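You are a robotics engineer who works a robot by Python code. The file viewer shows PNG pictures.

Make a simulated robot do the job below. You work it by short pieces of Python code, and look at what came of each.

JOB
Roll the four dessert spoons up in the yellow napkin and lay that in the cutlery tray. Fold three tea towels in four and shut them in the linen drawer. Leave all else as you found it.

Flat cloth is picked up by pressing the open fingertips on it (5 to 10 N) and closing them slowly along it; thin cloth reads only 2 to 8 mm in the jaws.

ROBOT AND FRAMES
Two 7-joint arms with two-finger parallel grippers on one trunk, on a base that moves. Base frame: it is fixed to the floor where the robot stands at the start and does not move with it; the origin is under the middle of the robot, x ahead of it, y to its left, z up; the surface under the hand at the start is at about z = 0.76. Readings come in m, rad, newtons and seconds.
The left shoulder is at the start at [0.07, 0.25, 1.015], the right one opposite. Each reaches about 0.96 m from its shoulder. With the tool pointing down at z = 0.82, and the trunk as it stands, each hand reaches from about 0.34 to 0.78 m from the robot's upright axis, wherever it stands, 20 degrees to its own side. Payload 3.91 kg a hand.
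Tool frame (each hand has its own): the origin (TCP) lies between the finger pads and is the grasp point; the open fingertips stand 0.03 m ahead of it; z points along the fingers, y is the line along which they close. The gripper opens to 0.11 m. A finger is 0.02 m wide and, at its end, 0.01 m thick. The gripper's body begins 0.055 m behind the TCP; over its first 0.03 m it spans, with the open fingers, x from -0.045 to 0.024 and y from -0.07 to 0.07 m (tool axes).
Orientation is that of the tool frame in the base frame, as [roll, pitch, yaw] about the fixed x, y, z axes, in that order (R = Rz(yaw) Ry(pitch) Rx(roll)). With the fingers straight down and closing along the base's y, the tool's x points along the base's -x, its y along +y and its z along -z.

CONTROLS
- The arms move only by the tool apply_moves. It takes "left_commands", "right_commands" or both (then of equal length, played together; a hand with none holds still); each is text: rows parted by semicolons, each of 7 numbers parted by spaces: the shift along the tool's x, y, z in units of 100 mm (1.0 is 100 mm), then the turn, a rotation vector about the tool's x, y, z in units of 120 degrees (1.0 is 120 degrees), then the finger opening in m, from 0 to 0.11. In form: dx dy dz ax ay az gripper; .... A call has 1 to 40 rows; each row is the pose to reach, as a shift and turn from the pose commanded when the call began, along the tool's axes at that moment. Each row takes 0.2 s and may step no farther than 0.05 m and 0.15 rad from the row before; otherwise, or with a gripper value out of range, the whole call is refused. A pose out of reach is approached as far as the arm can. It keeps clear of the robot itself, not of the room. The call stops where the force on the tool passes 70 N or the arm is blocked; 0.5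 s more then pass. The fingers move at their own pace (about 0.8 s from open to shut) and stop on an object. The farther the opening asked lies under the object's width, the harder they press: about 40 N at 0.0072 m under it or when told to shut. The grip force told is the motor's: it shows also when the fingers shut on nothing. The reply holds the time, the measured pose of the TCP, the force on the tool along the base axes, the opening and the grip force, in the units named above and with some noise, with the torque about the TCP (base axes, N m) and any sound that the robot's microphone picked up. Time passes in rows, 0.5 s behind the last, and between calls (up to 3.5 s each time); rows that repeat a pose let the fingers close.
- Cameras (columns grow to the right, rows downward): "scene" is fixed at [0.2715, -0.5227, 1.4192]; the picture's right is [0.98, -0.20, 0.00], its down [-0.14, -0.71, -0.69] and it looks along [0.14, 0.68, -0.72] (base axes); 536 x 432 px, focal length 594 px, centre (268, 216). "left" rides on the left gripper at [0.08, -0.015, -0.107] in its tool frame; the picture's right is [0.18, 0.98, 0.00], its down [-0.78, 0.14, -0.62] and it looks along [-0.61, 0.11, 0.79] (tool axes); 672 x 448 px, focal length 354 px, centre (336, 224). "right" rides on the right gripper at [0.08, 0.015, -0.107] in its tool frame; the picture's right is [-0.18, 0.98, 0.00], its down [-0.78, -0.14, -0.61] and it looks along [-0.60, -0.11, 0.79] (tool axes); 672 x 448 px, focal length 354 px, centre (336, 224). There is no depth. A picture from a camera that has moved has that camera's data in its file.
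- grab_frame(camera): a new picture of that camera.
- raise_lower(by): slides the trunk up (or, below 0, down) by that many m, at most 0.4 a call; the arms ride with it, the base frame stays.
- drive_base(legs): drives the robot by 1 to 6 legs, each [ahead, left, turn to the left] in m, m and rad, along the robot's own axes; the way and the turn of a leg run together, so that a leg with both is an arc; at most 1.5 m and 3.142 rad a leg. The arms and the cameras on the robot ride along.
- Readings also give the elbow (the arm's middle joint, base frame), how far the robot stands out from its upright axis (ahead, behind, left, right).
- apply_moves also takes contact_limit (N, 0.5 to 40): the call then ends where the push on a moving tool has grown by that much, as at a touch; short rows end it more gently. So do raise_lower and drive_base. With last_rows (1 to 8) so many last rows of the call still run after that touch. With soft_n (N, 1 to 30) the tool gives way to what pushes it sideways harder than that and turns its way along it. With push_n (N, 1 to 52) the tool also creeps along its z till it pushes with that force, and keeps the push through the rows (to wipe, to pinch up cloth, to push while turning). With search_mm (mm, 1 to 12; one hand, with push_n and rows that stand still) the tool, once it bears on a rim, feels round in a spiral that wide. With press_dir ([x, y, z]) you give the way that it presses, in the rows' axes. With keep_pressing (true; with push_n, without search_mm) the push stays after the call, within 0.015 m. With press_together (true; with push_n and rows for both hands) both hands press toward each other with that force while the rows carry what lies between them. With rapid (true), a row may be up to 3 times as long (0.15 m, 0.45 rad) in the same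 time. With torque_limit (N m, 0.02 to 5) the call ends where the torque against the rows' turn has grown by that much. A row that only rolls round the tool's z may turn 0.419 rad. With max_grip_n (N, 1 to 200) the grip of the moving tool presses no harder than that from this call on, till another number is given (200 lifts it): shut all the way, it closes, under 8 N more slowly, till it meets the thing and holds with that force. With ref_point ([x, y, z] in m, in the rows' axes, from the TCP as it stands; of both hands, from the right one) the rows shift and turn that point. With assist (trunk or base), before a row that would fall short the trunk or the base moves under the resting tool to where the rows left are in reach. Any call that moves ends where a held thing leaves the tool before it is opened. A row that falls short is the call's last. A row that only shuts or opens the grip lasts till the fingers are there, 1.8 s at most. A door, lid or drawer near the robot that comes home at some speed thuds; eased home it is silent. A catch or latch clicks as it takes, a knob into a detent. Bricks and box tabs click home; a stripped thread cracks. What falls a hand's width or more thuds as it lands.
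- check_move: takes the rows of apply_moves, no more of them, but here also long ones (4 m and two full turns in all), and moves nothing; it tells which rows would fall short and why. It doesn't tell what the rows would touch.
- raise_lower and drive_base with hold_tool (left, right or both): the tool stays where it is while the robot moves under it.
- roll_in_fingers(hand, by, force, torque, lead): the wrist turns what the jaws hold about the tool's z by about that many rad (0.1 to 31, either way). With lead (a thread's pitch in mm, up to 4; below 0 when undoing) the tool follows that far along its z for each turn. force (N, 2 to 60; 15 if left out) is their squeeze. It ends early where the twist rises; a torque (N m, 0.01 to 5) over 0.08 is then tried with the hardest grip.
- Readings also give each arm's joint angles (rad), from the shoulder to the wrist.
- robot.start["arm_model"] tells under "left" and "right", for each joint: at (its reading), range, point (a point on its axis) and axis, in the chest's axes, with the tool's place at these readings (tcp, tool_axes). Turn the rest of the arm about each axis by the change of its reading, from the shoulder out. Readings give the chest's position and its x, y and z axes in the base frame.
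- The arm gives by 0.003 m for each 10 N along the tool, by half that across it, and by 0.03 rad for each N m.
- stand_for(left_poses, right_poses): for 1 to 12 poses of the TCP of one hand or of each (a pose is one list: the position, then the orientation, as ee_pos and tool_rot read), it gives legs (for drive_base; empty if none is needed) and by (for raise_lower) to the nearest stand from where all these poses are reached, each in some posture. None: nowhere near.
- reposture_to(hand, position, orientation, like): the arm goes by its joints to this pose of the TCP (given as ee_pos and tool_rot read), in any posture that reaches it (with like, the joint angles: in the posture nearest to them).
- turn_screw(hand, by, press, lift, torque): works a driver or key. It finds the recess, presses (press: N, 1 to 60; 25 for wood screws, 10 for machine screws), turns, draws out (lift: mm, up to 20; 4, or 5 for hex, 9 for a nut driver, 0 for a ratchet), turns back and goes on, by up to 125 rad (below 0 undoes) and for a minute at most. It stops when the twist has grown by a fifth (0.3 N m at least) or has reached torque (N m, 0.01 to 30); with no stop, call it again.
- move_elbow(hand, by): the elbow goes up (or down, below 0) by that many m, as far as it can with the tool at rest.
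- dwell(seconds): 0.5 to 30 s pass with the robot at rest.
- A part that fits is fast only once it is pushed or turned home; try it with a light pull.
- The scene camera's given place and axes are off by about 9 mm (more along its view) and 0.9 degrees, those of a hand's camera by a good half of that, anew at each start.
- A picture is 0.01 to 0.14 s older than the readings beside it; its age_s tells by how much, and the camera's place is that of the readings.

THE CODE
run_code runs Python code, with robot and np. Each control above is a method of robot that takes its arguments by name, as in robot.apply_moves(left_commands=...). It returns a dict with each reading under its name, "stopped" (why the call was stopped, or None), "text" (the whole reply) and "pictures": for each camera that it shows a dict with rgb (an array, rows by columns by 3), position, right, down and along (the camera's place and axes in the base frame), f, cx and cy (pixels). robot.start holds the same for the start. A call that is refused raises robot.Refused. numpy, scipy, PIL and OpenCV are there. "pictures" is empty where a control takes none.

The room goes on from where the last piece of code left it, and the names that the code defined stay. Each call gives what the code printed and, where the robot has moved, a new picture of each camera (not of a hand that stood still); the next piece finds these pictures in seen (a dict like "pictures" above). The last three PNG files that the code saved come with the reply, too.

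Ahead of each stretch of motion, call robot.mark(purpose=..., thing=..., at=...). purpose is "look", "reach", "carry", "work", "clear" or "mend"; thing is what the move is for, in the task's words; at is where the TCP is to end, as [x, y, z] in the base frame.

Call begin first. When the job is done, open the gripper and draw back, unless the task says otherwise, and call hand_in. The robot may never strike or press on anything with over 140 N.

Request:
begin()

```text
The code runs in /workdir/runs/start0.
time_s: 0.0
left_ee_pos: [0.5522, 0.0582, 0.9842]
left_tool_rot: [3.139, -0.001, 3.141]
left_ft_force: [0.5, -0.4, 0.9]
left_ft_torque: [0.02, -0.04, 0.0]
left_grip_width: 0.1101
left_finger_force: 0.0
left_joint angles: [1.553, 0.375, -1.121, 1.7, 1.611, -2.011, 1.328]
left_elbow: [0.4482, 0.3769, 1.0167]
right_ee_pos: [0.4257, -0.3635, 0.9361]
right_tool_rot: [3.141, 0.001, 3.142]
right_ft_force: [-0.7, 0.1, 0.7]
right_ft_torque: [0.01, 0.0, -0.04]
right_grip_width: 0.11
right_finger_force: 0.1
right_joint angles: [1.15, 1.222, -0.73, 2.201, -1.421, 2.009, -2.19]
right_elbow: [0.2117, -0.6214, 0.9691]
trunk travel left (down, up): [-0.45, 0.49]
robot x, y, heading: [0.0025, 0.0006, -0.0]
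stands out: [0.6, 0.29, 0.457, 0.706]
chest position: [0.0036, -0.0005, 1.0144]
chest axes: [[1.0, 0.0, -0.0036], [0.0, 1.0, 0.0012], [0.0036, -0.0012, 1.0]]
at 0 s; pictures: scene, right, left
```

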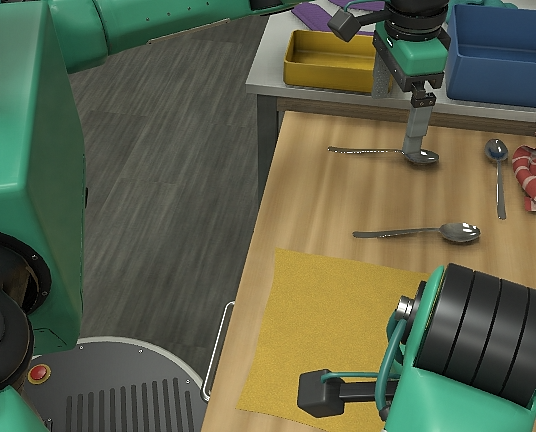

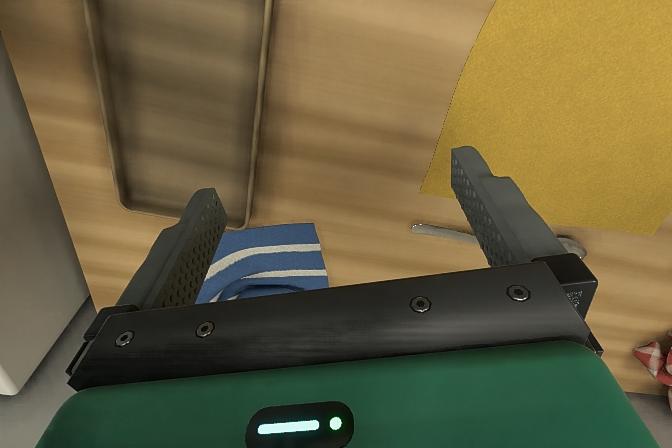

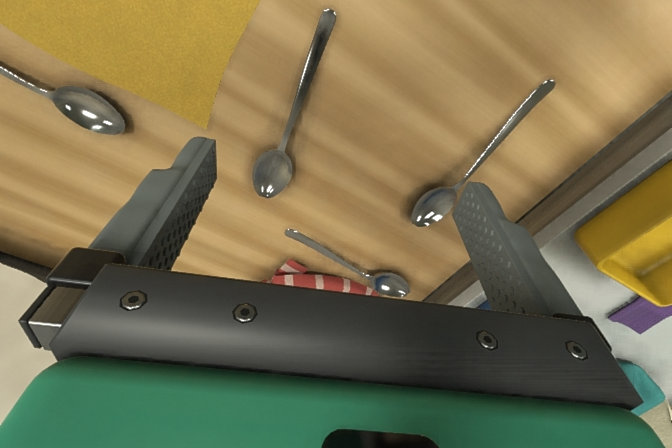

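```python
import numpy as np, json
from PIL import Image
s=robot.start
print(s.keys())
for k,v in s.items():
    if k not in('pictures','text'): print(k, v)
for c,p in s['pictures'].items():
    print(c,{k:(v if k!='rgb' else v.shape) for k,v in p.items()})
    im=Image.fromarray(p['rgb']); im=im.resize((im.width*2,im.height*2),Image.LANCZOS); im.save(f'start_{c}.png')
print([m for m in dir(robot) if not m.startswith('_')])
```

```text
dict_keys(['stopped', 'text', 'time_s', 'left_ee_pos', 'left_tool_rot', 'left_ft_force', 'left_ft_torque', 'left_grip_width', 'left_finger_force', 'left_joint angles', 'left_elbow', 'right_ee_pos', 'right_tool_rot', 'right_ft_force', 'right_ft_torque', 'right_grip_width', 'right_finger_force', 'right_joint angles', 'right_elbow', 'trunk travel left (down, up)', 'robot x, y, heading', 'stands out', 'chest position', 'chest axes', 'pictures', 'arm_model'])
stopped None
time_s 0.0
left_ee_pos [0.5522, 0.0582, 0.9842]
left_tool_rot [3.139, -0.001, 3.141]
left_ft_force [0.5, -0.4, 0.9]
left_ft_torque [0.02, -0.04, 0.0]
left_grip_width 0.1101
left_finger_force 0.0
left_joint angles [1.553, 0.375, -1.121, 1.7, 1.611, -2.011, 1.328]
left_elbow [0.4482, 0.3769, 1.0167]
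right_ee_pos [0.4257, -0.3635, 0.9361]
right_tool_rot [3.141, 0.001, 3.142]
right_ft_force [-0.7, 0.1, 0.7]
right_ft_torque [0.01, 0.0, -0.04]
right_grip_width 0.11
right_finger_force 0.1
right_joint angles [1.15, 1.222, -0.73, 2.201, -1.421, 2.009, -2.19]
right_elbow [0.2117, -0.6214, 0.9691]
trunk travel left (down, up) [-0.45, 0.49]
robot x, y, heading [0.0025, 0.0006, -0.0]
stands out [0.6, 0.29, 0.457, 0.706]
chest position [0.0036, -0.0005, 1.0144]
chest axes [[1.0, 0.0, -0.0036], [0.0, 1.0, 0.0012], [0.0036, -0.0012, 1.0]]
arm_model {'left': {'at': [1.55317, 0.37594, -1.12137, 1.69978, 1.61111, -2.01149, 1.32872], 'range': [[-1.15192, 2.96706], [-0.40143, 2.56563], [-2.56563, 2.56563], [0.03491, 2.51327], [-2.86234, 2.86234], [-2.00713, 2.00713], [-3.00197, 3.00197]], 'point': [[0.0663, 0.1756, 0.0004], [0.0663, 0.2512, 0.0003], [0.1779, 0.2953, -0.0013], [0.4451, 0.3813, 0.0035], [0.4898, 0.2825, 0.0551], [0.5437, 0.0617, 0.1631], [0.5441, 0.0617, 0.1081]], 'axis': [[0.0, -1.0, 0.0012], [0.014, 0.0012, 0.9999], [-0.9301, -0.3671, 0.0134], [0.1469, -0.4052, -0.9023], [-0.2143, 0.8775, -0.429], [-0.9708, -0.2399, -0.0057], [-0.0061, 0.0013, 1.0]], 'slides': [False, False, False, False, False, False, False], 'tcp': [0.5449, 0.0615, -0.0269], 'tool_axes': [[-1.0, -0.0003, -0.0061], [-0.0002, 1.0, -0.0013], [0.0061, -0.0013, -1.0]]}, 'right': {'at': [1.15035, 1.22191, -0.72937, 2.20016, -1.42105, 2.00905, -2.19021], 'range': [[-1.15192, 2.96706], [-0.40143, 2.56563], [-2.56563, 2.56563], [0.03491, 2.51327], [-2.86234, 2.86234], [-2.00713, 2.00713], [-3.00197, 3.00197]], 'point': [[0.0663, -0.1732, 0.0008], [0.0663, -0.2488, 0.0009], [0.1038, -0.3616, -0.0156], [0.2088, -0.6202, -0.0455], [0.2861, -0.5454, 0.0079], [0.4177, -0.3597, 0.1152], [0.4181, -0.3598, 0.0602]],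 'axis': [[0.0, -1.0, 0.0012], [-0.4049, -0.0011, -0.9144], [0.3125, -0.9399, -0.1373], [-0.3709, -0.2538, 0.8933], [0.523, 0.7378, 0.4267], [-0.8141, 0.5807, -0.0061], [0.0064, -0.0014, -1.0]], 'slides': [False, False, False, False, False, False, False], 'tcp': [0.4189, -0.36, -0.0748], 'tool_axes': [[-1.0, 0.0002, -0.0064], [0.0002, 1.0, -0.0014], [0.0064, -0.0014, -1.0]]}}
scene {'position': array([ 0.2715, -0.5227,  1.4192]), 'right': array([ 0.9801, -0.1987,  0.    ]), 'down': array([-0.1432, -0.7061, -0.6935]), 'along': array([ 0.1378,  0.6797, -0.7205]), 'f': 593.5, 'cx': 268.0, 'cy': 216.0, 'age_s': 0.072, 'rgb': (432, 536, 3)}
right {'position': array([ 0.3454, -0.3484,  1.0426]), 'right': array([1.784e-01, 9.840e-01, 8.000e-04]), 'down': array([ 0.7763, -0.1412,  0.6144]), 'along': array([ 0.6046, -0.1089, -0.789 ]), 'f': 353.7, 'cx': 336.0, 'cy': 224.0, 'age_s': 0.024, 'rgb': (448, 672, 3)}
left {'position': array([0.4703, 0.0443, 1.091 ]), 'right': array([-0.179 ,  0.9838,  0.0018]), 'down': array([0.7761, 0.1402, 0.6147]), 'along': array([ 0.6046,  0.1115, -0.7887]), 'f': 353.7, 'cx': 336.0, 'cy': 224.0, 'age_s': 0.029, 'rgb': (448, 672, 3)}
['Refused', 'start']
at 0 s; pictures: start_scene.png, start_right.png, start_left.png
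```

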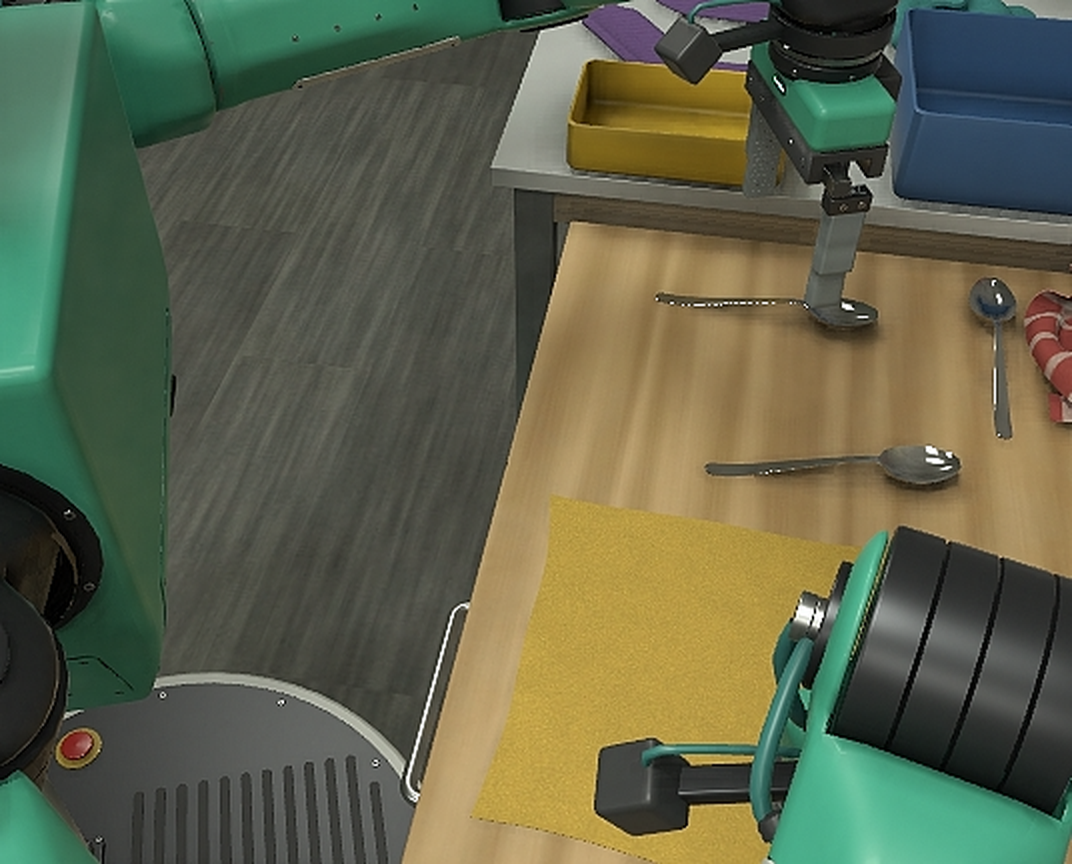

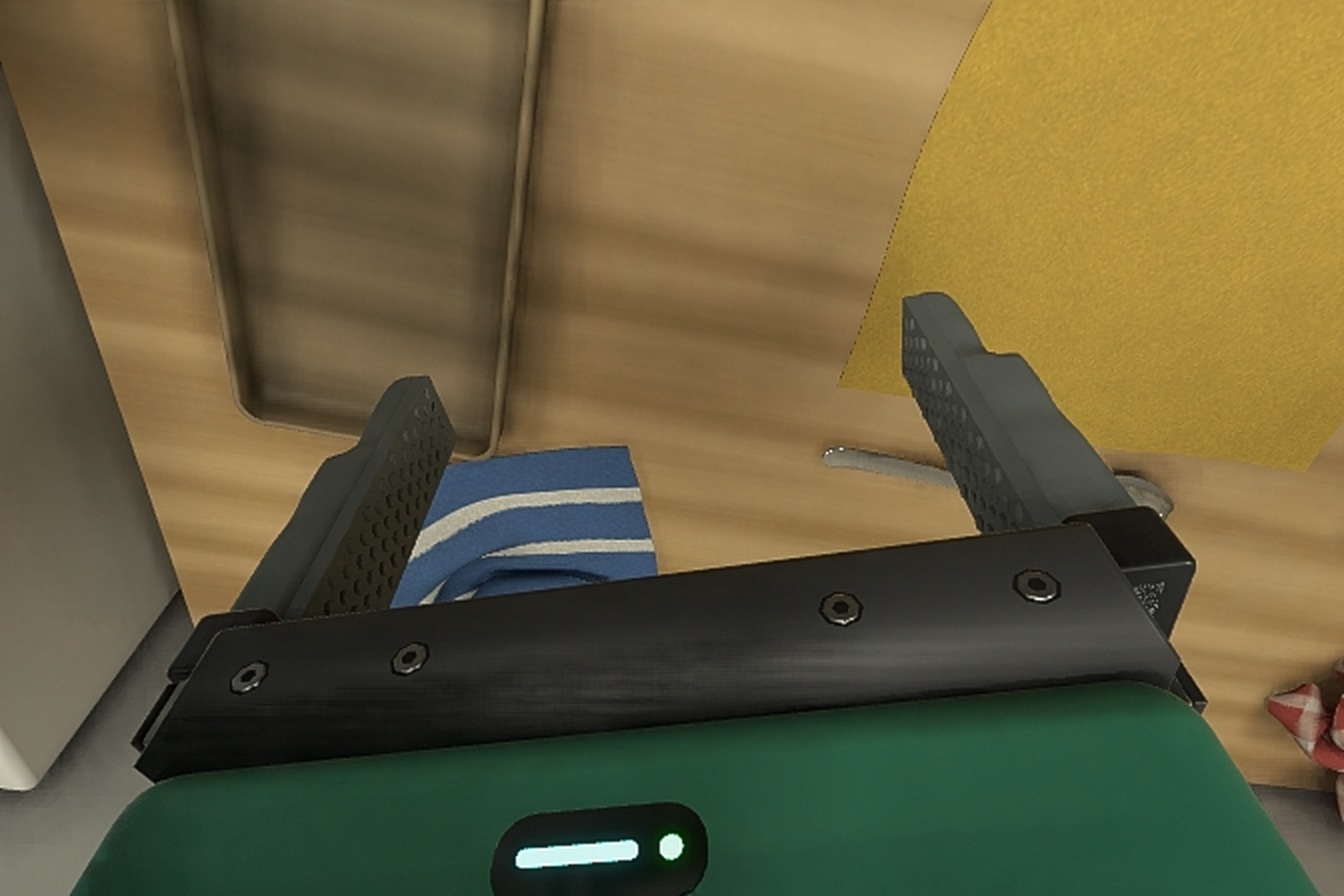

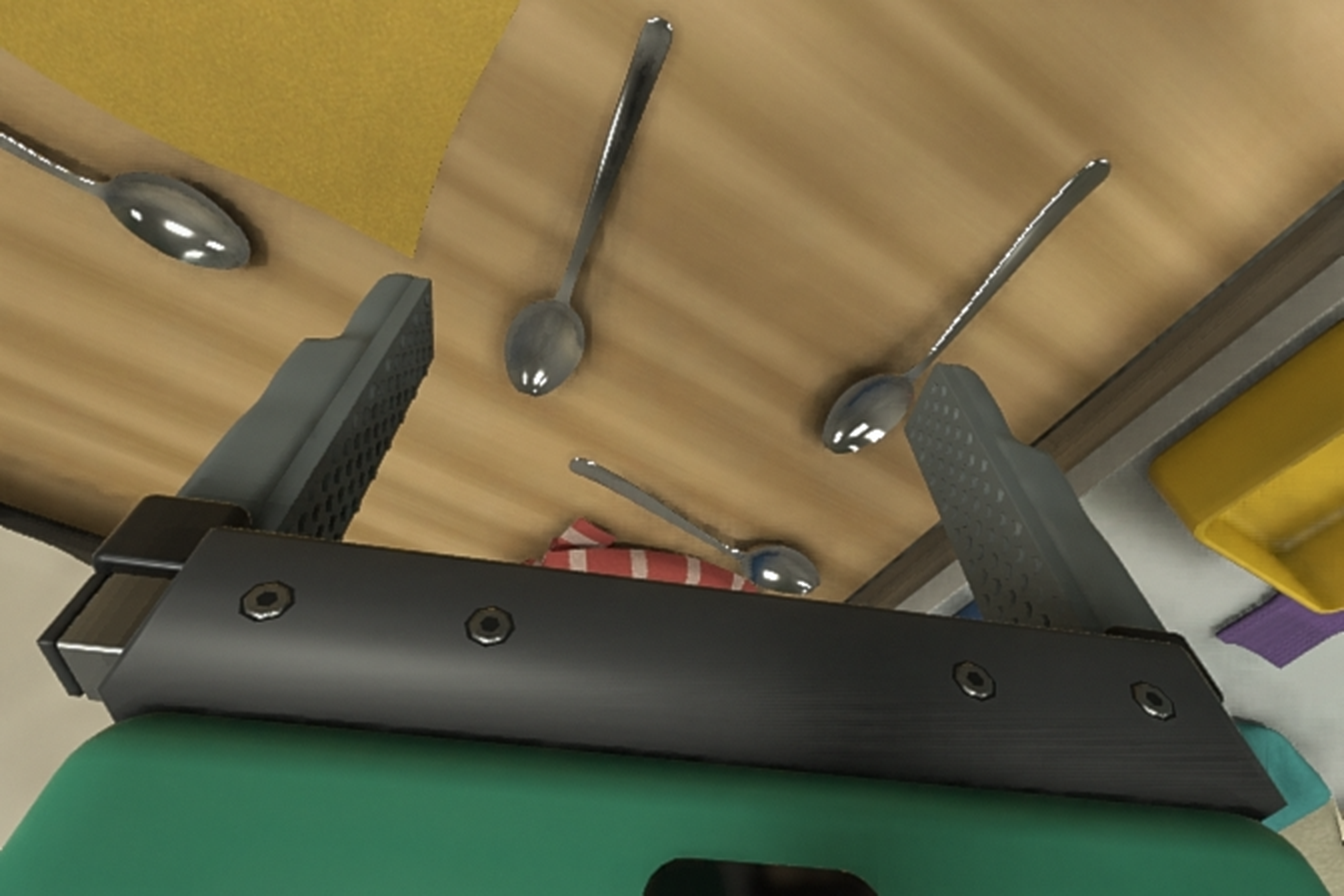

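```python
import cv2
from scipy.spatial.transform import Rotation as Rot
from PIL import ImageDraw
def ray(p,u,v):
    d=np.array(p['along'])+(u-p['cx'])/p['f']*np.array(p['right'])+(v-p['cy'])/p['f']*np.array(p['down'])
    return d
def hit(p,u,v,z=0.76):
    d=ray(p,u,v); o=np.array(p['position']); t=(z-o[2])/d[2]; return o+t*d
def proj(p,P):
    P=np.asarray(P,float)-np.array(p['position'])
    a=P@np.array(p['along']); 
    return np.stack([p['cx']+p['f']*(P@np.array(p['right']))/a, p['cy']+p['f']*(P@np.array(p['down']))/a],-1),a
def ortho(p,z=0.76,xr=(0.2,1.1),yr=(-0.8,0.5),res=0.001,grid=0.1,name=None):
    # image up = +x, image left = +y
    xs=np.arange(xr[1],xr[0],-res); ys=np.arange(yr[1],yr[0],-res)
    X,Y=np.meshgrid(xs,ys,indexing='ij')
    uv,a=proj(p,np.stack([X,Y,np.full_like(X,z)],-1))
    uv[a<=0.01]=-10
    im=cv2.remap(np.ascontiguousarray(p['rgb']),uv[...,0].astype(np.float32)-0.5,uv[...,1].astype(np.float32)-0.5,cv2.INTER_CUBIC)
    I=Image.fromarray(im)
    if grid:
        D=ImageDraw.Draw(I,'RGBA')
        for x in np.arange(np.ceil(xr[0]/grid)*grid,xr[1],grid):
            r=(xr[1]-x)/res; D.line([(0,r),(I.width,r)],fill=(0,255,255,90)); D.text((2,r+1),f'{x:.2f}',fill=(255,255,255))
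        for y in np.arange(np.ceil(yr[0]/grid)*grid,yr[1],grid):
            c=(yr[1]-y)/res; D.line([(c,0),(c,I.height)],fill=(0,255,255,90)); D.text((c+2,2),f'{y:.2f}',fill=(255,255,255))
    if name: I.save(name)
    return I
P0=s['pictures']
for c in P0: ortho(P0[c],name=f'o_{c}.png')
```

```text
at 0 s; pictures: o_scene.png, o_right.png, o_left.png
```

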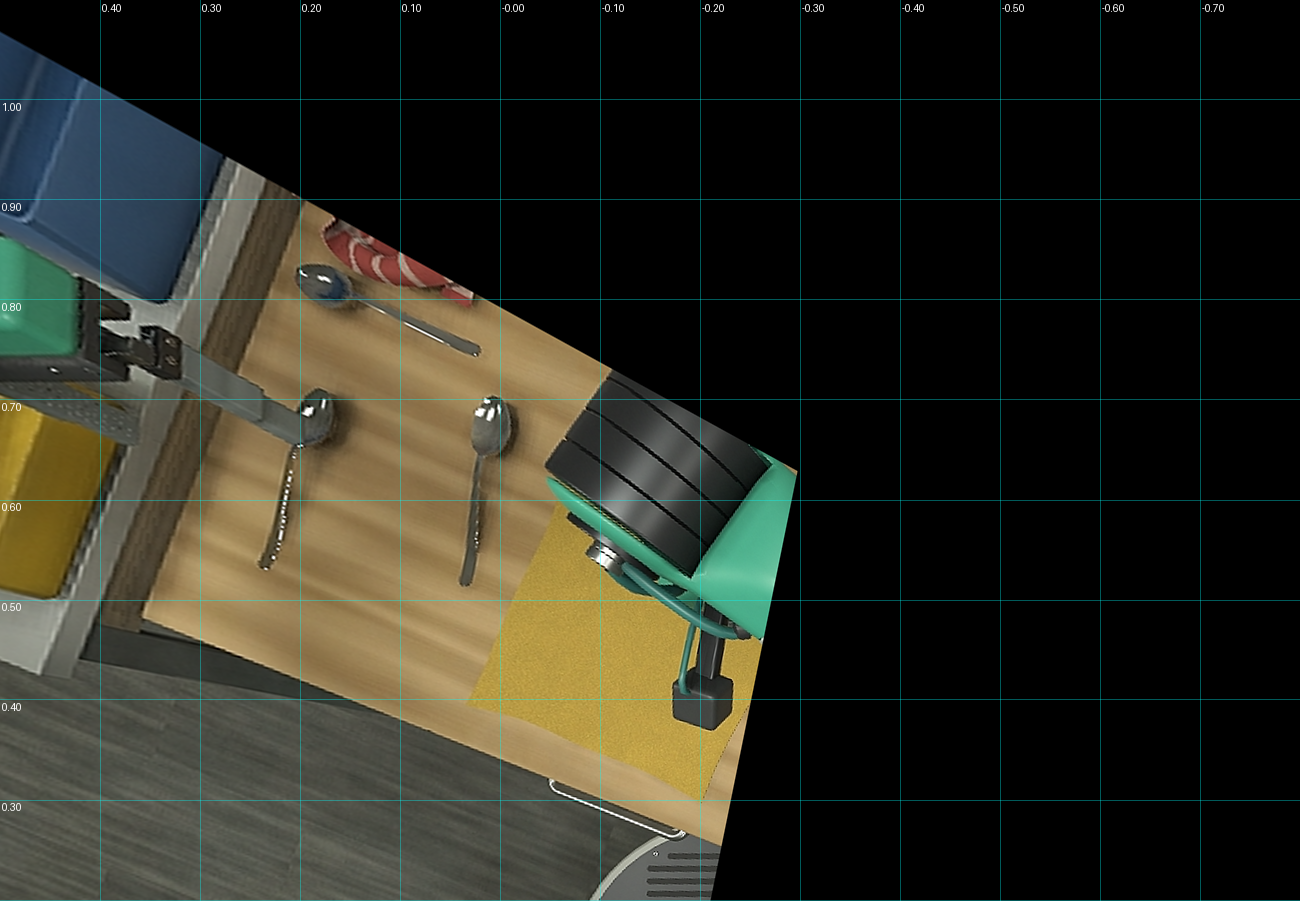

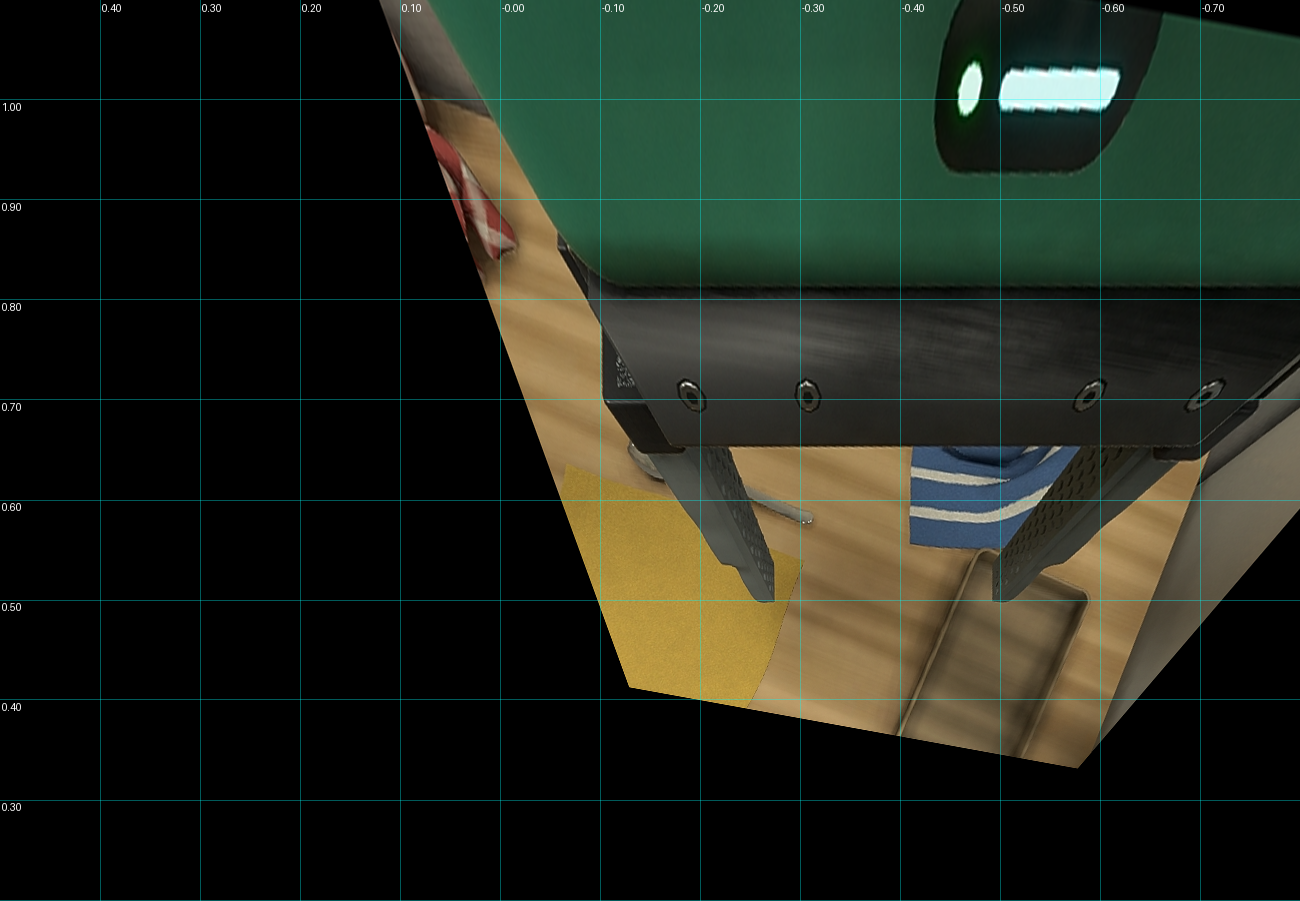

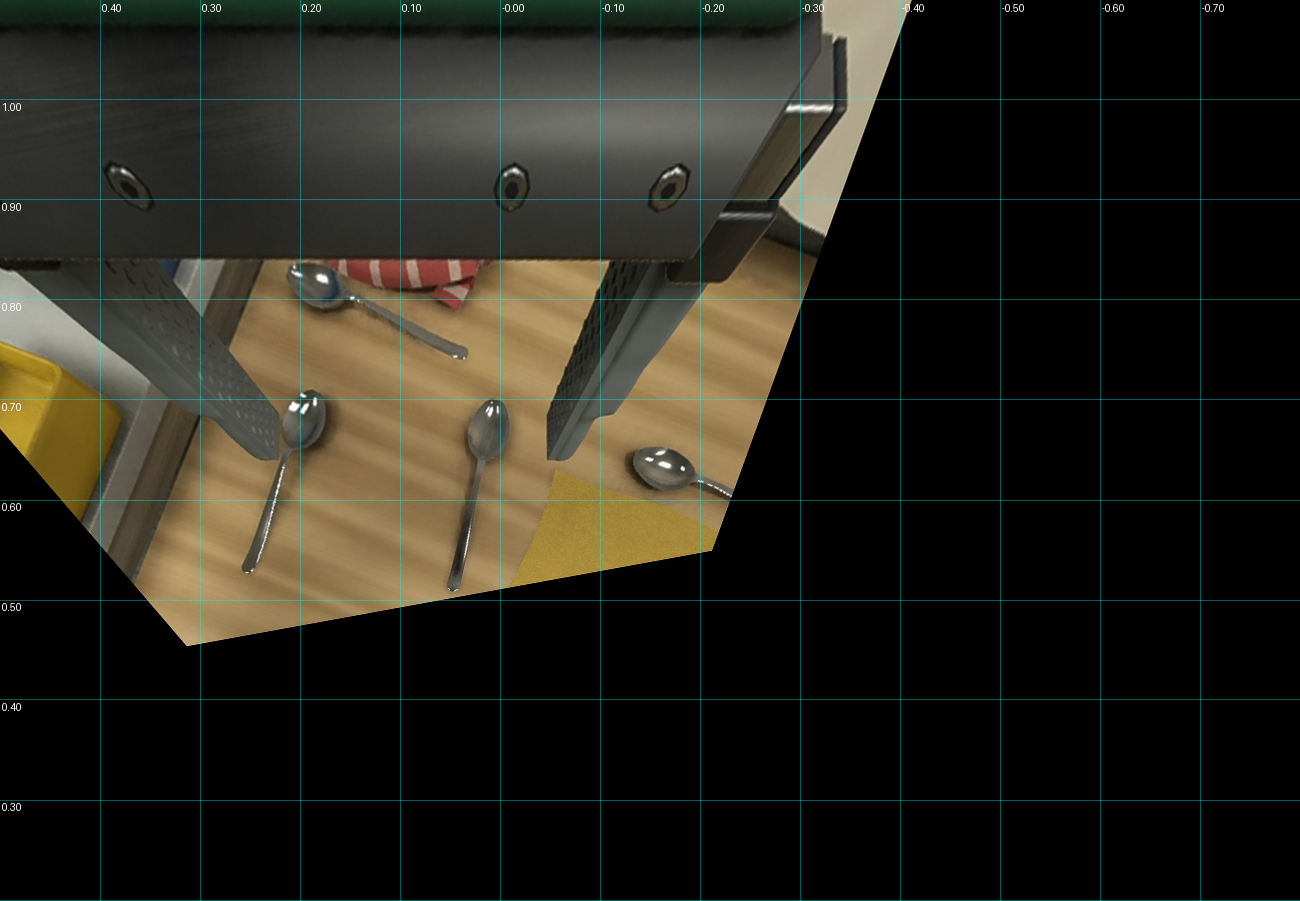

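```python
import os
print(os.cpu_count())
sc=P0['scene']; L=P0['left']; R=P0['right']
def tri(p1,uv1,p2,uv2):
    o1=np.array(p1['position']);o2=np.array(p2['position']);d1=ray(p1,*uv1);d2=ray(p2,*uv2)
    t=np.linalg.lstsq(np.c_[d1,-d2],o2-o1,rcond=None)[0]
    a=o1+t[0]*d1;b=o2+t[1]*d2
    return (a+b)/2,np.linalg.norm(a-b)
np.set_printoptions(precision=4,suppress=True,linewidth=160)
print('front edge',hit(sc,570/2,222/2),hit(sc,403/2,862/2))
a=hit(sc,570/2,222/2)-hit(sc,403/2,862/2); print(np.degrees(np.arctan2(a[0],a[1])))
print('right edge',hit(R,0,31),hit(R,96,311)); a=hit(R,96,311)-hit(R,0,31); print(np.degrees(np.arctan2(a[1],a[0])))
print('left edge L',hit(L,671,92),hit(L,423,301)); a=hit(L,423,301)-hit(L,671,92); print(np.degrees(np.arctan2(a[1],a[0])))
print('napkin far-left corner',tri(L,(414/2,259/2),R,(1307/2,471/2)))
print('spoon A end',tri(L,(660/2,18/2),sc,(705/2,469/2)),'tip',tri(L,(533/2,395/2),sc,(961/2,466/2)))
print('spoon B end',tri(L,(1106/2,160/2),sc,(656/2,297/2)),'tip',tri(L,(832/2,450/2),sc,(879/2,316/2)))
print('spoon C end',tri(L,(571/2,463/2),sc,(1005/2,438/2)),'tip',tri(L,(819/2,583/2),sc,(992/2,278/2)))
print('spoon D', hit(R,822/2,455/2,0.765), hit(L,249/2,252/2,0.77))
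def crop(p,box,k,name):
    im=Image.fromarray(p['rgb']).crop(box); im=im.resize((im.width*k,im.height*k),Image.LANCZOS); im.save(name); return im
crop(sc,(310,120,536,260),5,'c1.png'); crop(sc,(170,270,290,432),6,'c2.png')
```

```text
2
front edge [0.4823 0.3583 0.76  ] [ 0.2553 -0.22    0.76  ]
21.43601232021794
right edge [ 0.3483 -0.5912  0.76  ] [ 0.644  -0.7075  0.76  ]
-21.4757788724441
left edge L [0.5177 0.367  0.76  ] [0.8393 0.2385 0.76  ]
-21.777833474313002
napkin far-left corner (array([ 0.6384, -0.0586,  0.7527]), np.float64(0.0077167877549578654))
spoon A end (array([0.5139, 0.046 , 0.7495]), np.float64(0.007695273646455235)) tip (array([0.7071, 0.0068, 0.7523]), np.float64(0.0015256552780461457))
spoon B end (array([0.5359, 0.2661, 0.7374]), np.float64(0.010448118178384038)) tip (array([0.7208, 0.192 , 0.744 ]), np.float64(0.0011115064160651246))
spoon C end (array([0.7585, 0.0328, 0.7459]), np.float64(0.0009647321908487237)) tip (array([0.8428, 0.2227, 0.7424]), np.float64(0.0011166683579050501))
spoon D [ 0.576  -0.3135  0.765 ] [ 0.6363 -0.1281  0.77  ]
at 0 s; pictures: c1.png, c2.png
```

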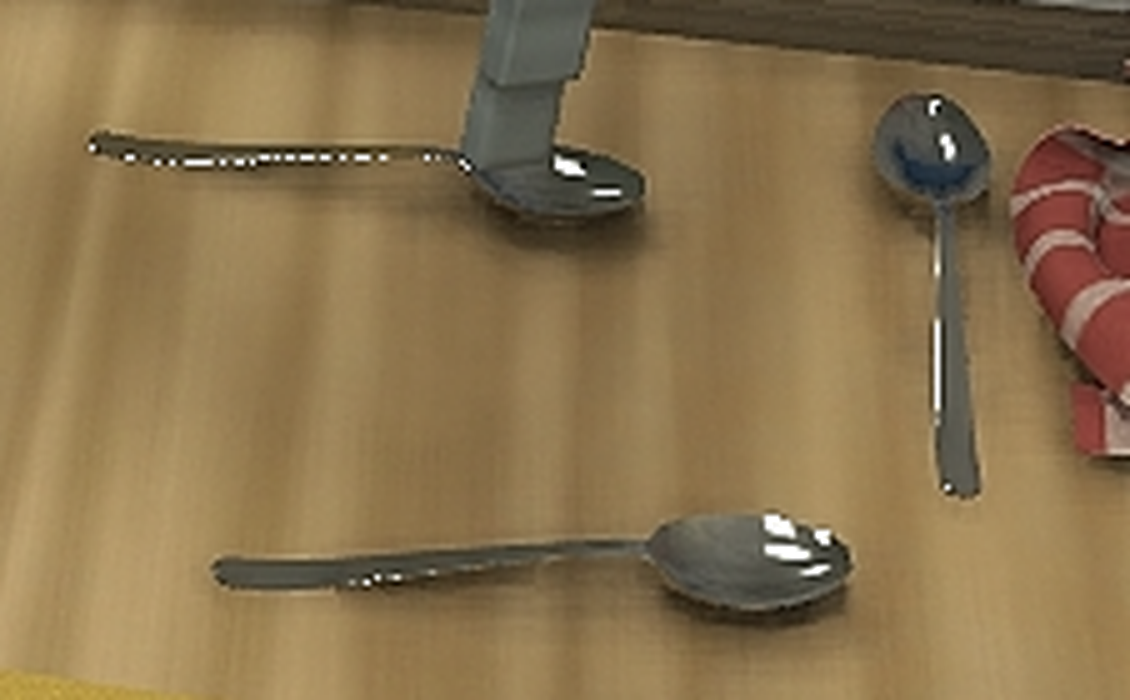

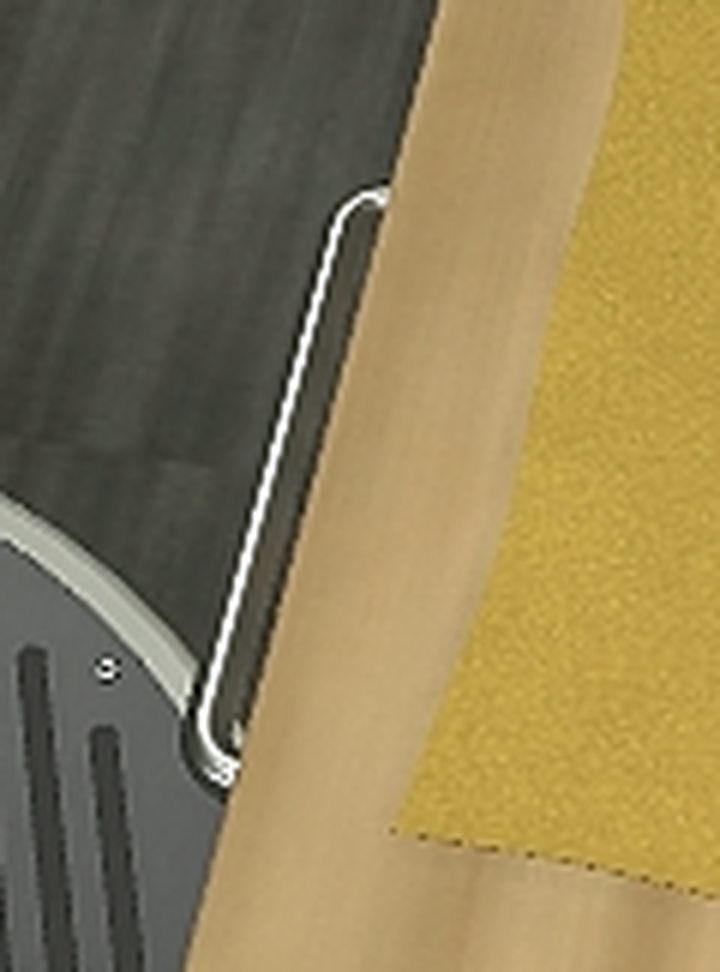

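```python
lib=r'''
import numpy as np, cv2
from scipy.spatial.transform import Rotation as Rot, Slerp
from scipy.optimize import least_squares
AM=robot.start['arm_model']
TH=np.radians(-21.5)
U=np.array([np.cos(TH),np.sin(TH),0]); V=np.array([-np.sin(TH),np.cos(TH),0]); Z=np.array([0,0,1.])
RT=np.c_[U,V,Z]
def W(u,v=None,z=None):
    if v is None: u,v,z=u
    return u*U+v*V+z*Z
def T(p): return np.asarray(p)@RT
def ori(yaw=0,tu=0,tv=0):
    # tool down; yaw (deg) from table frame; tu: fingers lean toward +u; tv: fingers lean toward +v
    R0=Rot.from_euler('z',np.radians(yaw)).as_matrix()@np.diag([-1.,1,-1])
    return RT@Rot.from_rotvec(np.radians([tv,-tu,0])).as_matrix()@R0
def fk(h,q,joints=False):
    m=AM[h]; Rm=np.eye(3); t=np.zeros(3); pts=[]
    for i in range(7):
        a=np.array(m['axis'][i]); a=a/np.linalg.norm(a); p=np.array(m['point'][i])
        pts.append(Rm@p+t)
        Ri=Rot.from_rotvec(a*(q[i]-m['at'][i])).as_matrix()
        t=Rm@(p-Ri@p)+t; Rm=Rm@Ri
    P=Rm@np.array(m['tcp'])+t; Rt=Rm@np.array(m['tool_axes']).T
    return (P,Rt,np.array(pts)) if joints else (P,Rt)
def chest(st=None):
    st=st or ST
    return np.array(st['chest position']),np.array(st['chest axes']).T
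def ik(h,P,Rt,q0,ch=None,w=0.02):
    c,A=ch or chest(); Pc=A.T@(P-c); Rc=A.T@Rt
    rg=np.array(AM[h]['range']); q0=np.clip(np.array(q0,float),rg[:,0]+1e-3,rg[:,1]-1e-3)
    def f(q):
        p,r=fk(h,q); return np.r_[(p-Pc)*10,Rot.from_matrix(r@Rc.T).as_rotvec()*2,w*(q-q0)]
    r=least_squares(f,q0,bounds=(rg[:,0],rg[:,1]))
    return r.x,np.linalg.norm(r.fun[:3])/10,np.linalg.norm(r.fun[3:6])/2
def pose(h,st=None):
    st=st or ST
    return np.array(st[h+'_ee_pos']),Rot.from_euler('xyz',st[h+'_tool_rot']).as_matrix()
def upd(r,show=True):
    global ST
    ST={**ST,**{k:v for k,v in r.items() if k not in('pictures',)}}
    if r.get('pictures'): PIC.update(r['pictures'])
    if show:
        if r.get('stopped'): print('STOPPED:',r['stopped'])
        known=('time_s','left_','right_','trunk travel','robot x','stands out','chest ')
        for ln in r['text'].split('\n'):
            if ln.strip() and not ln.startswith(known): print('  >',ln)
        for h in('left','right'):
            if show is True or show==h:
                p,Rm=pose(h); x=T(Rm[:,0]); 
                print(h[0].upper(),'uvz',T(p),'zdir',T(Rm[:,2]).round(2),'yaw %.0f'%np.degrees(np.arctan2(-x[1],-x[0])),'w',ST[h+'_grip_width'],'gf',ST[h+'_finger_force'],'F',T(ST[h+'_ft_force']).round(1),'q',np.round(ST[h+'_joint angles'],2))
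    return r
def rowtext(P0,R0,seq):
    out=[]
    for P,Rm,g in seq:
        d=R0.T@(P-P0)/0.1; a=Rot.from_matrix(R0.T@Rm).as_rotvec()/np.radians(120)
        out.append(' '.join('%.5f'%x for x in np.r_[d,a])+' %.4f'%np.clip(g,0,0.11))
    return '; '.join(out)
'''
exec(lib); open('/workdir/lib.py','w').write(lib)
ST={k:v for k,v in robot.start.items() if k!='pictures'}; PIC=dict(P0)
for h in('left','right'):
    P,Rt,pts=fk(h,ST[h+'_joint angles'],True); c,A=chest()
    print(h,A@P+c,pose(h)[0]); print(np.linalg.norm(pts[3]-pts[1]),np.linalg.norm(pts[5]-pts[3]),np.linalg.norm(P-pts[5]))
print('cabinet floor edge',T(hit(R,90,295,0)),T(hit(R,18,393,0)),T(hit(R,0,395,0)))
print('table right edge',T(hit(R,0,31,.755)),T(hit(R,96,311,.755)))
print('table far edge',T(hit(R,630,394,.755)),T(hit(L,0,251,.755)),T(hit(L,45,280,.755)))
print('handle',[T(hit(sc,*uv,z)) for z in(0.7,0.65) for uv in((227,305),(203,388))])
print(robot.check_move(left_commands='0 0 1 0 0 0 0.11')['text'] if True else '')
```

```text
left [0.5482 0.0605 0.9857] [0.5522 0.0582 0.9842]
0.40053175956333215 0.37059179668949827 0.190003894697308
right [ 0.422  -0.3603  0.9373] [ 0.4257 -0.3635  0.9361]
0.4004961553673423 0.3705724623492555 0.19000402627091914
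cabinet floor edge [ 1.8469 -1.0289  0.    ] [ 2.8599 -1.6443  0.    ] [ 2.9069 -1.7582  0.    ]
table right edge [ 0.5424 -0.4264  0.755 ] [ 0.8657 -0.4263  0.755 ]
table far edge [0.9231 0.3911 0.755 ] [0.9065 0.0101 0.755 ] [0.9361 0.0642 0.755 ]
handle [array([0.2958, 0.1056, 0.7   ]), array([ 0.294 , -0.0292,  0.7   ]), array([0.2855, 0.1398, 0.65  ]), array([ 0.2836, -0.0043,  0.65  ])]
every row is in reach
at 0 s; pictures: scene
```

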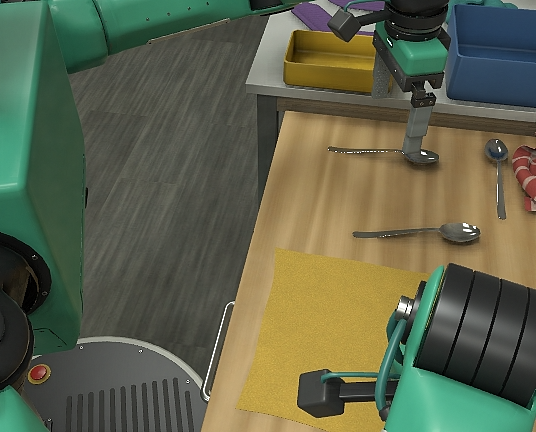

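```python
robot.mark(purpose="look",thing="table with spoons, napkin, tray and tea towels",at=[0.552,0.058,1.204])
r=upd(robot.raise_lower(by=0.22))
def orthoT(p,z=0.755,ur=(0.25,1.0),vr=(-0.5,0.6),res=0.001,grid=0.1,name=None):
    us=np.arange(ur[1],ur[0],-res); vs=np.arange(vr[1],vr[0],-res)
    A,B=np.meshgrid(us,vs,indexing='ij')
    Pw=A[...,None]*U+B[...,None]*V+z*Z
    uv,a=proj(p,Pw); uv[a<=0.01]=-10
    im=cv2.remap(np.ascontiguousarray(p['rgb']),uv[...,0].astype(np.float32)-0.5,uv[...,1].astype(np.float32)-0.5,cv2.INTER_CUBIC)
    I=Image.fromarray(im)
    if grid:
        D=ImageDraw.Draw(I,'RGBA')
        for x in np.arange(np.ceil(ur[0]/grid)*grid,ur[1],grid):
            r=(ur[1]-x)/res; D.line([(0,r),(I.width,r)],fill=(0,255,255,70)); D.text((2,r+1),f'{x:.2f}',fill=(255,255,255))
        for y in np.arange(np.ceil(vr[0]/grid)*grid,vr[1],grid):
            c=(vr[1]-y)/res; D.line([(c,0),(c,I.height)],fill=(0,255,255,70)); D.text((c+2,2),f'{y:.2f}',fill=(255,255,255))
    if name: I.save(name)
    return I
def grab(*cams):
    for c in cams or ('scene','left','right'):
        PIC.update(robot.grab_frame(camera=c)['pictures'])
    return dict(PIC)
P1=grab()
for c in('left','right'): orthoT(P1[c],name=f'o_{c}.png')
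```

```text
L uvz [0.4922 0.2573 1.2019] zdir [-0.  0. -1.] yaw 21 w 0.1101 gf 0.2 F [-0.1 -0.3  0. ] q [ 1.55  0.38 -1.12  1.7   1.61 -2.01  1.33]
R uvz [ 0.53   -0.1813  1.1549] zdir [-0.  0. -1.] yaw 22 w 0.11 gf 0.1 F [-0.3  0.3 -0.9] q [ 1.15  1.22 -0.73  2.2  -1.42  2.01 -2.19]
at 3 s; pictures: scene, right, left, o_left.png, o_right.png
```

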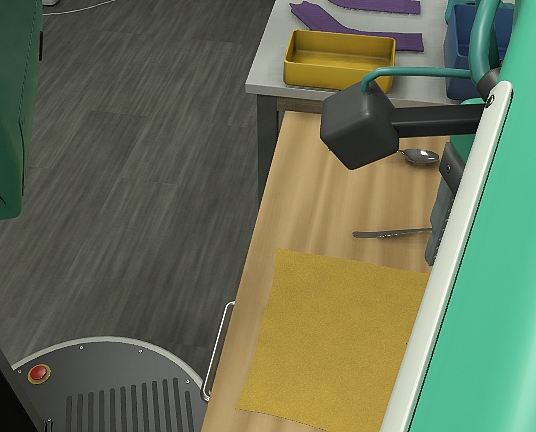

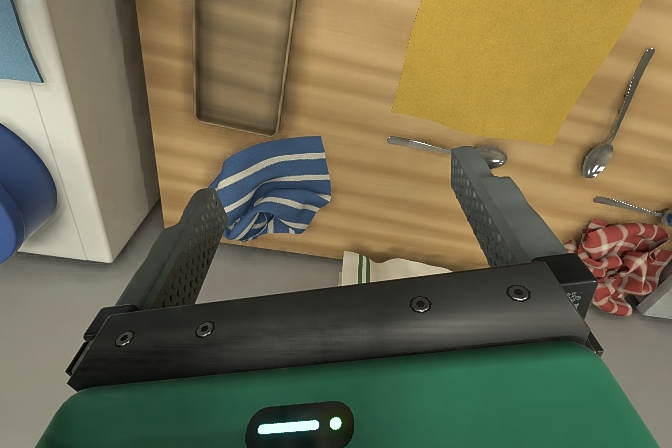

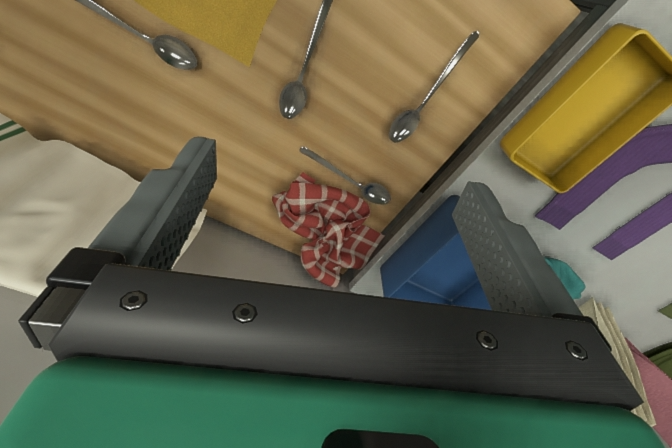

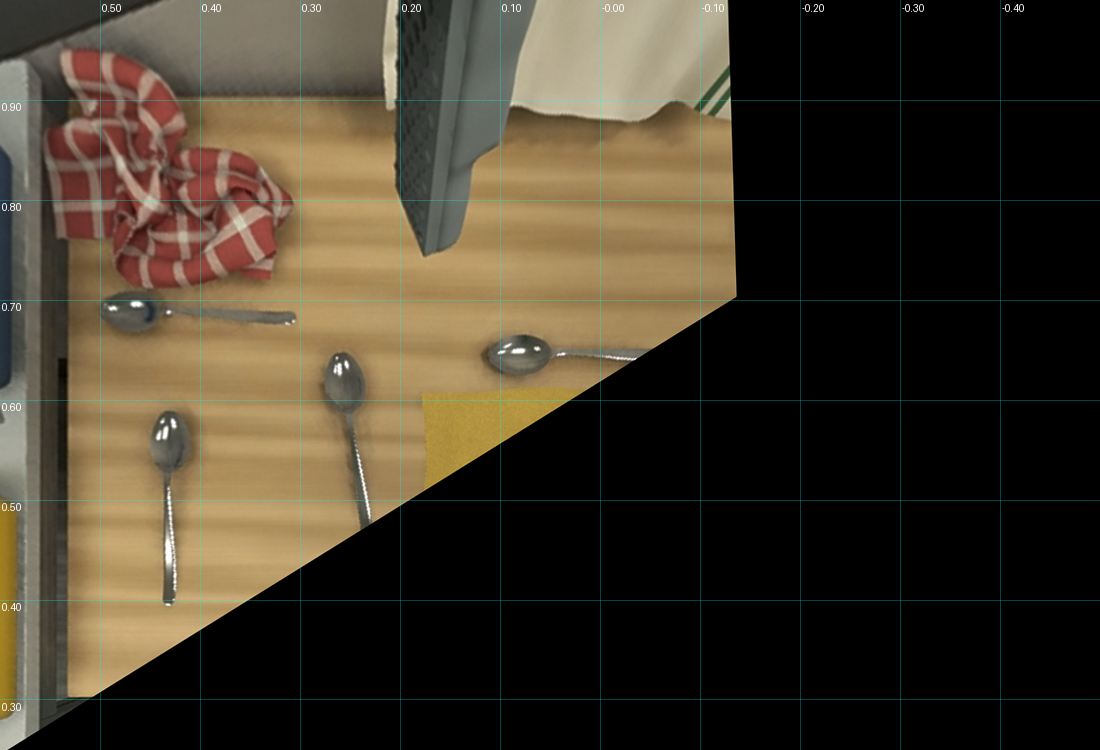

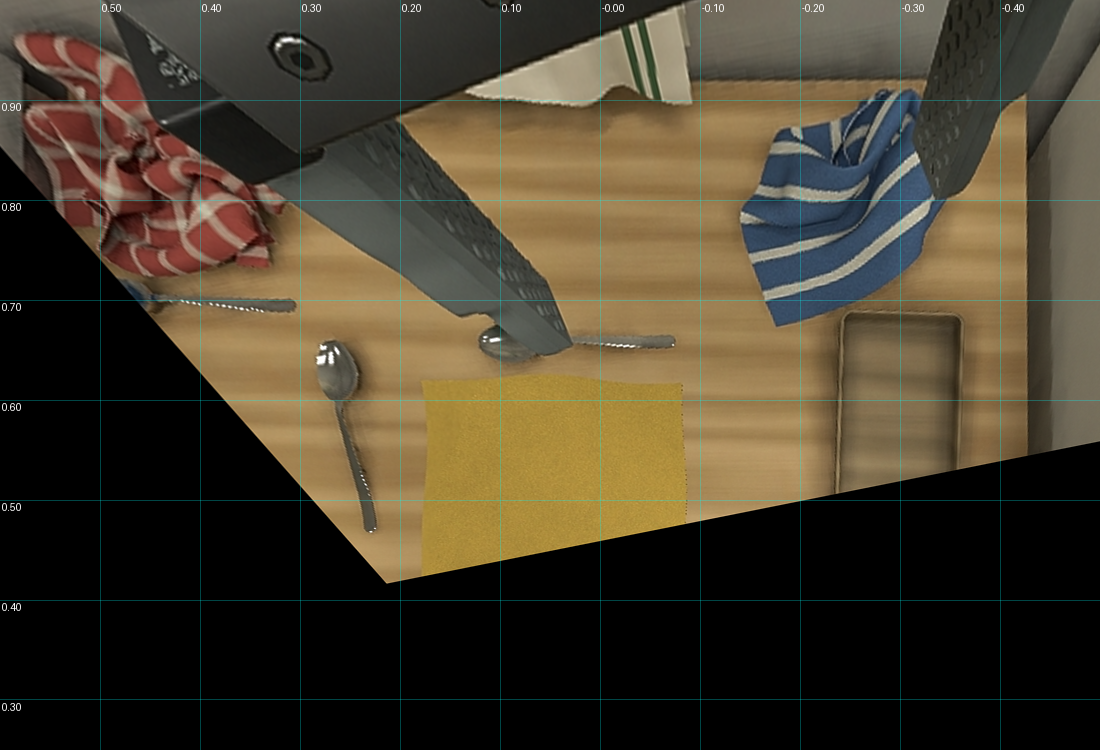

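```python
def leg_to(u,v,head=TH):
    x,y,h=ST['robot x, y, heading']; tgt=W(u,v,0); d=tgt[:2]-[x,y]; dh=head-h
    m=h+dh/2; k=1 if abs(dh)<1e-6 else (dh/2)/np.sin(dh/2)
    return [float(k*(d[0]*np.cos(m)+d[1]*np.sin(m))),float(k*(-d[0]*np.sin(m)+d[1]*np.cos(m))),float(dh)]
lg=leg_to(-0.03,0.045); print(lg)
robot.mark(purpose="reach",thing="dessert spoons and yellow napkin",at=list(map(float,W(0.52,0.10,1.2))))
r=upd(robot.drive_base(legs=[lg])); print(ST['robot x, y, heading'],T(ST['chest position']),ST['stands out'])
P2=grab()
for c in('left','right'): orthoT(P2[c],name=f'o_{c}.png',vr=(-0.7,0.6))
```

```text
[-0.023562139215977527, 0.049037408016311804, -0.3752457891787809]
L uvz [0.5224 0.0986 1.2036] zdir [-0.  0. -1.] yaw -0 w 0.1101 gf 0.0 F [-0.1 -0.3 -0.2] q [ 1.56  0.38 -1.12  1.7   1.61 -2.01  1.33]
R uvz [ 0.3929 -0.3227  1.1549] zdir [-0.  0. -1.] yaw -0 w 0.11 gf 0.1 F [-0.1 -0.3  0. ] q [ 1.15  1.22 -0.73  2.2  -1.42  2.01 -2.19]
[-0.0144, 0.0528, -0.384] [-0.0267  0.0421  1.2341] [0.602, 0.29, 0.457, 0.706]
at 5 s; pictures: scene, right, left, o_left.png, o_right.png
```

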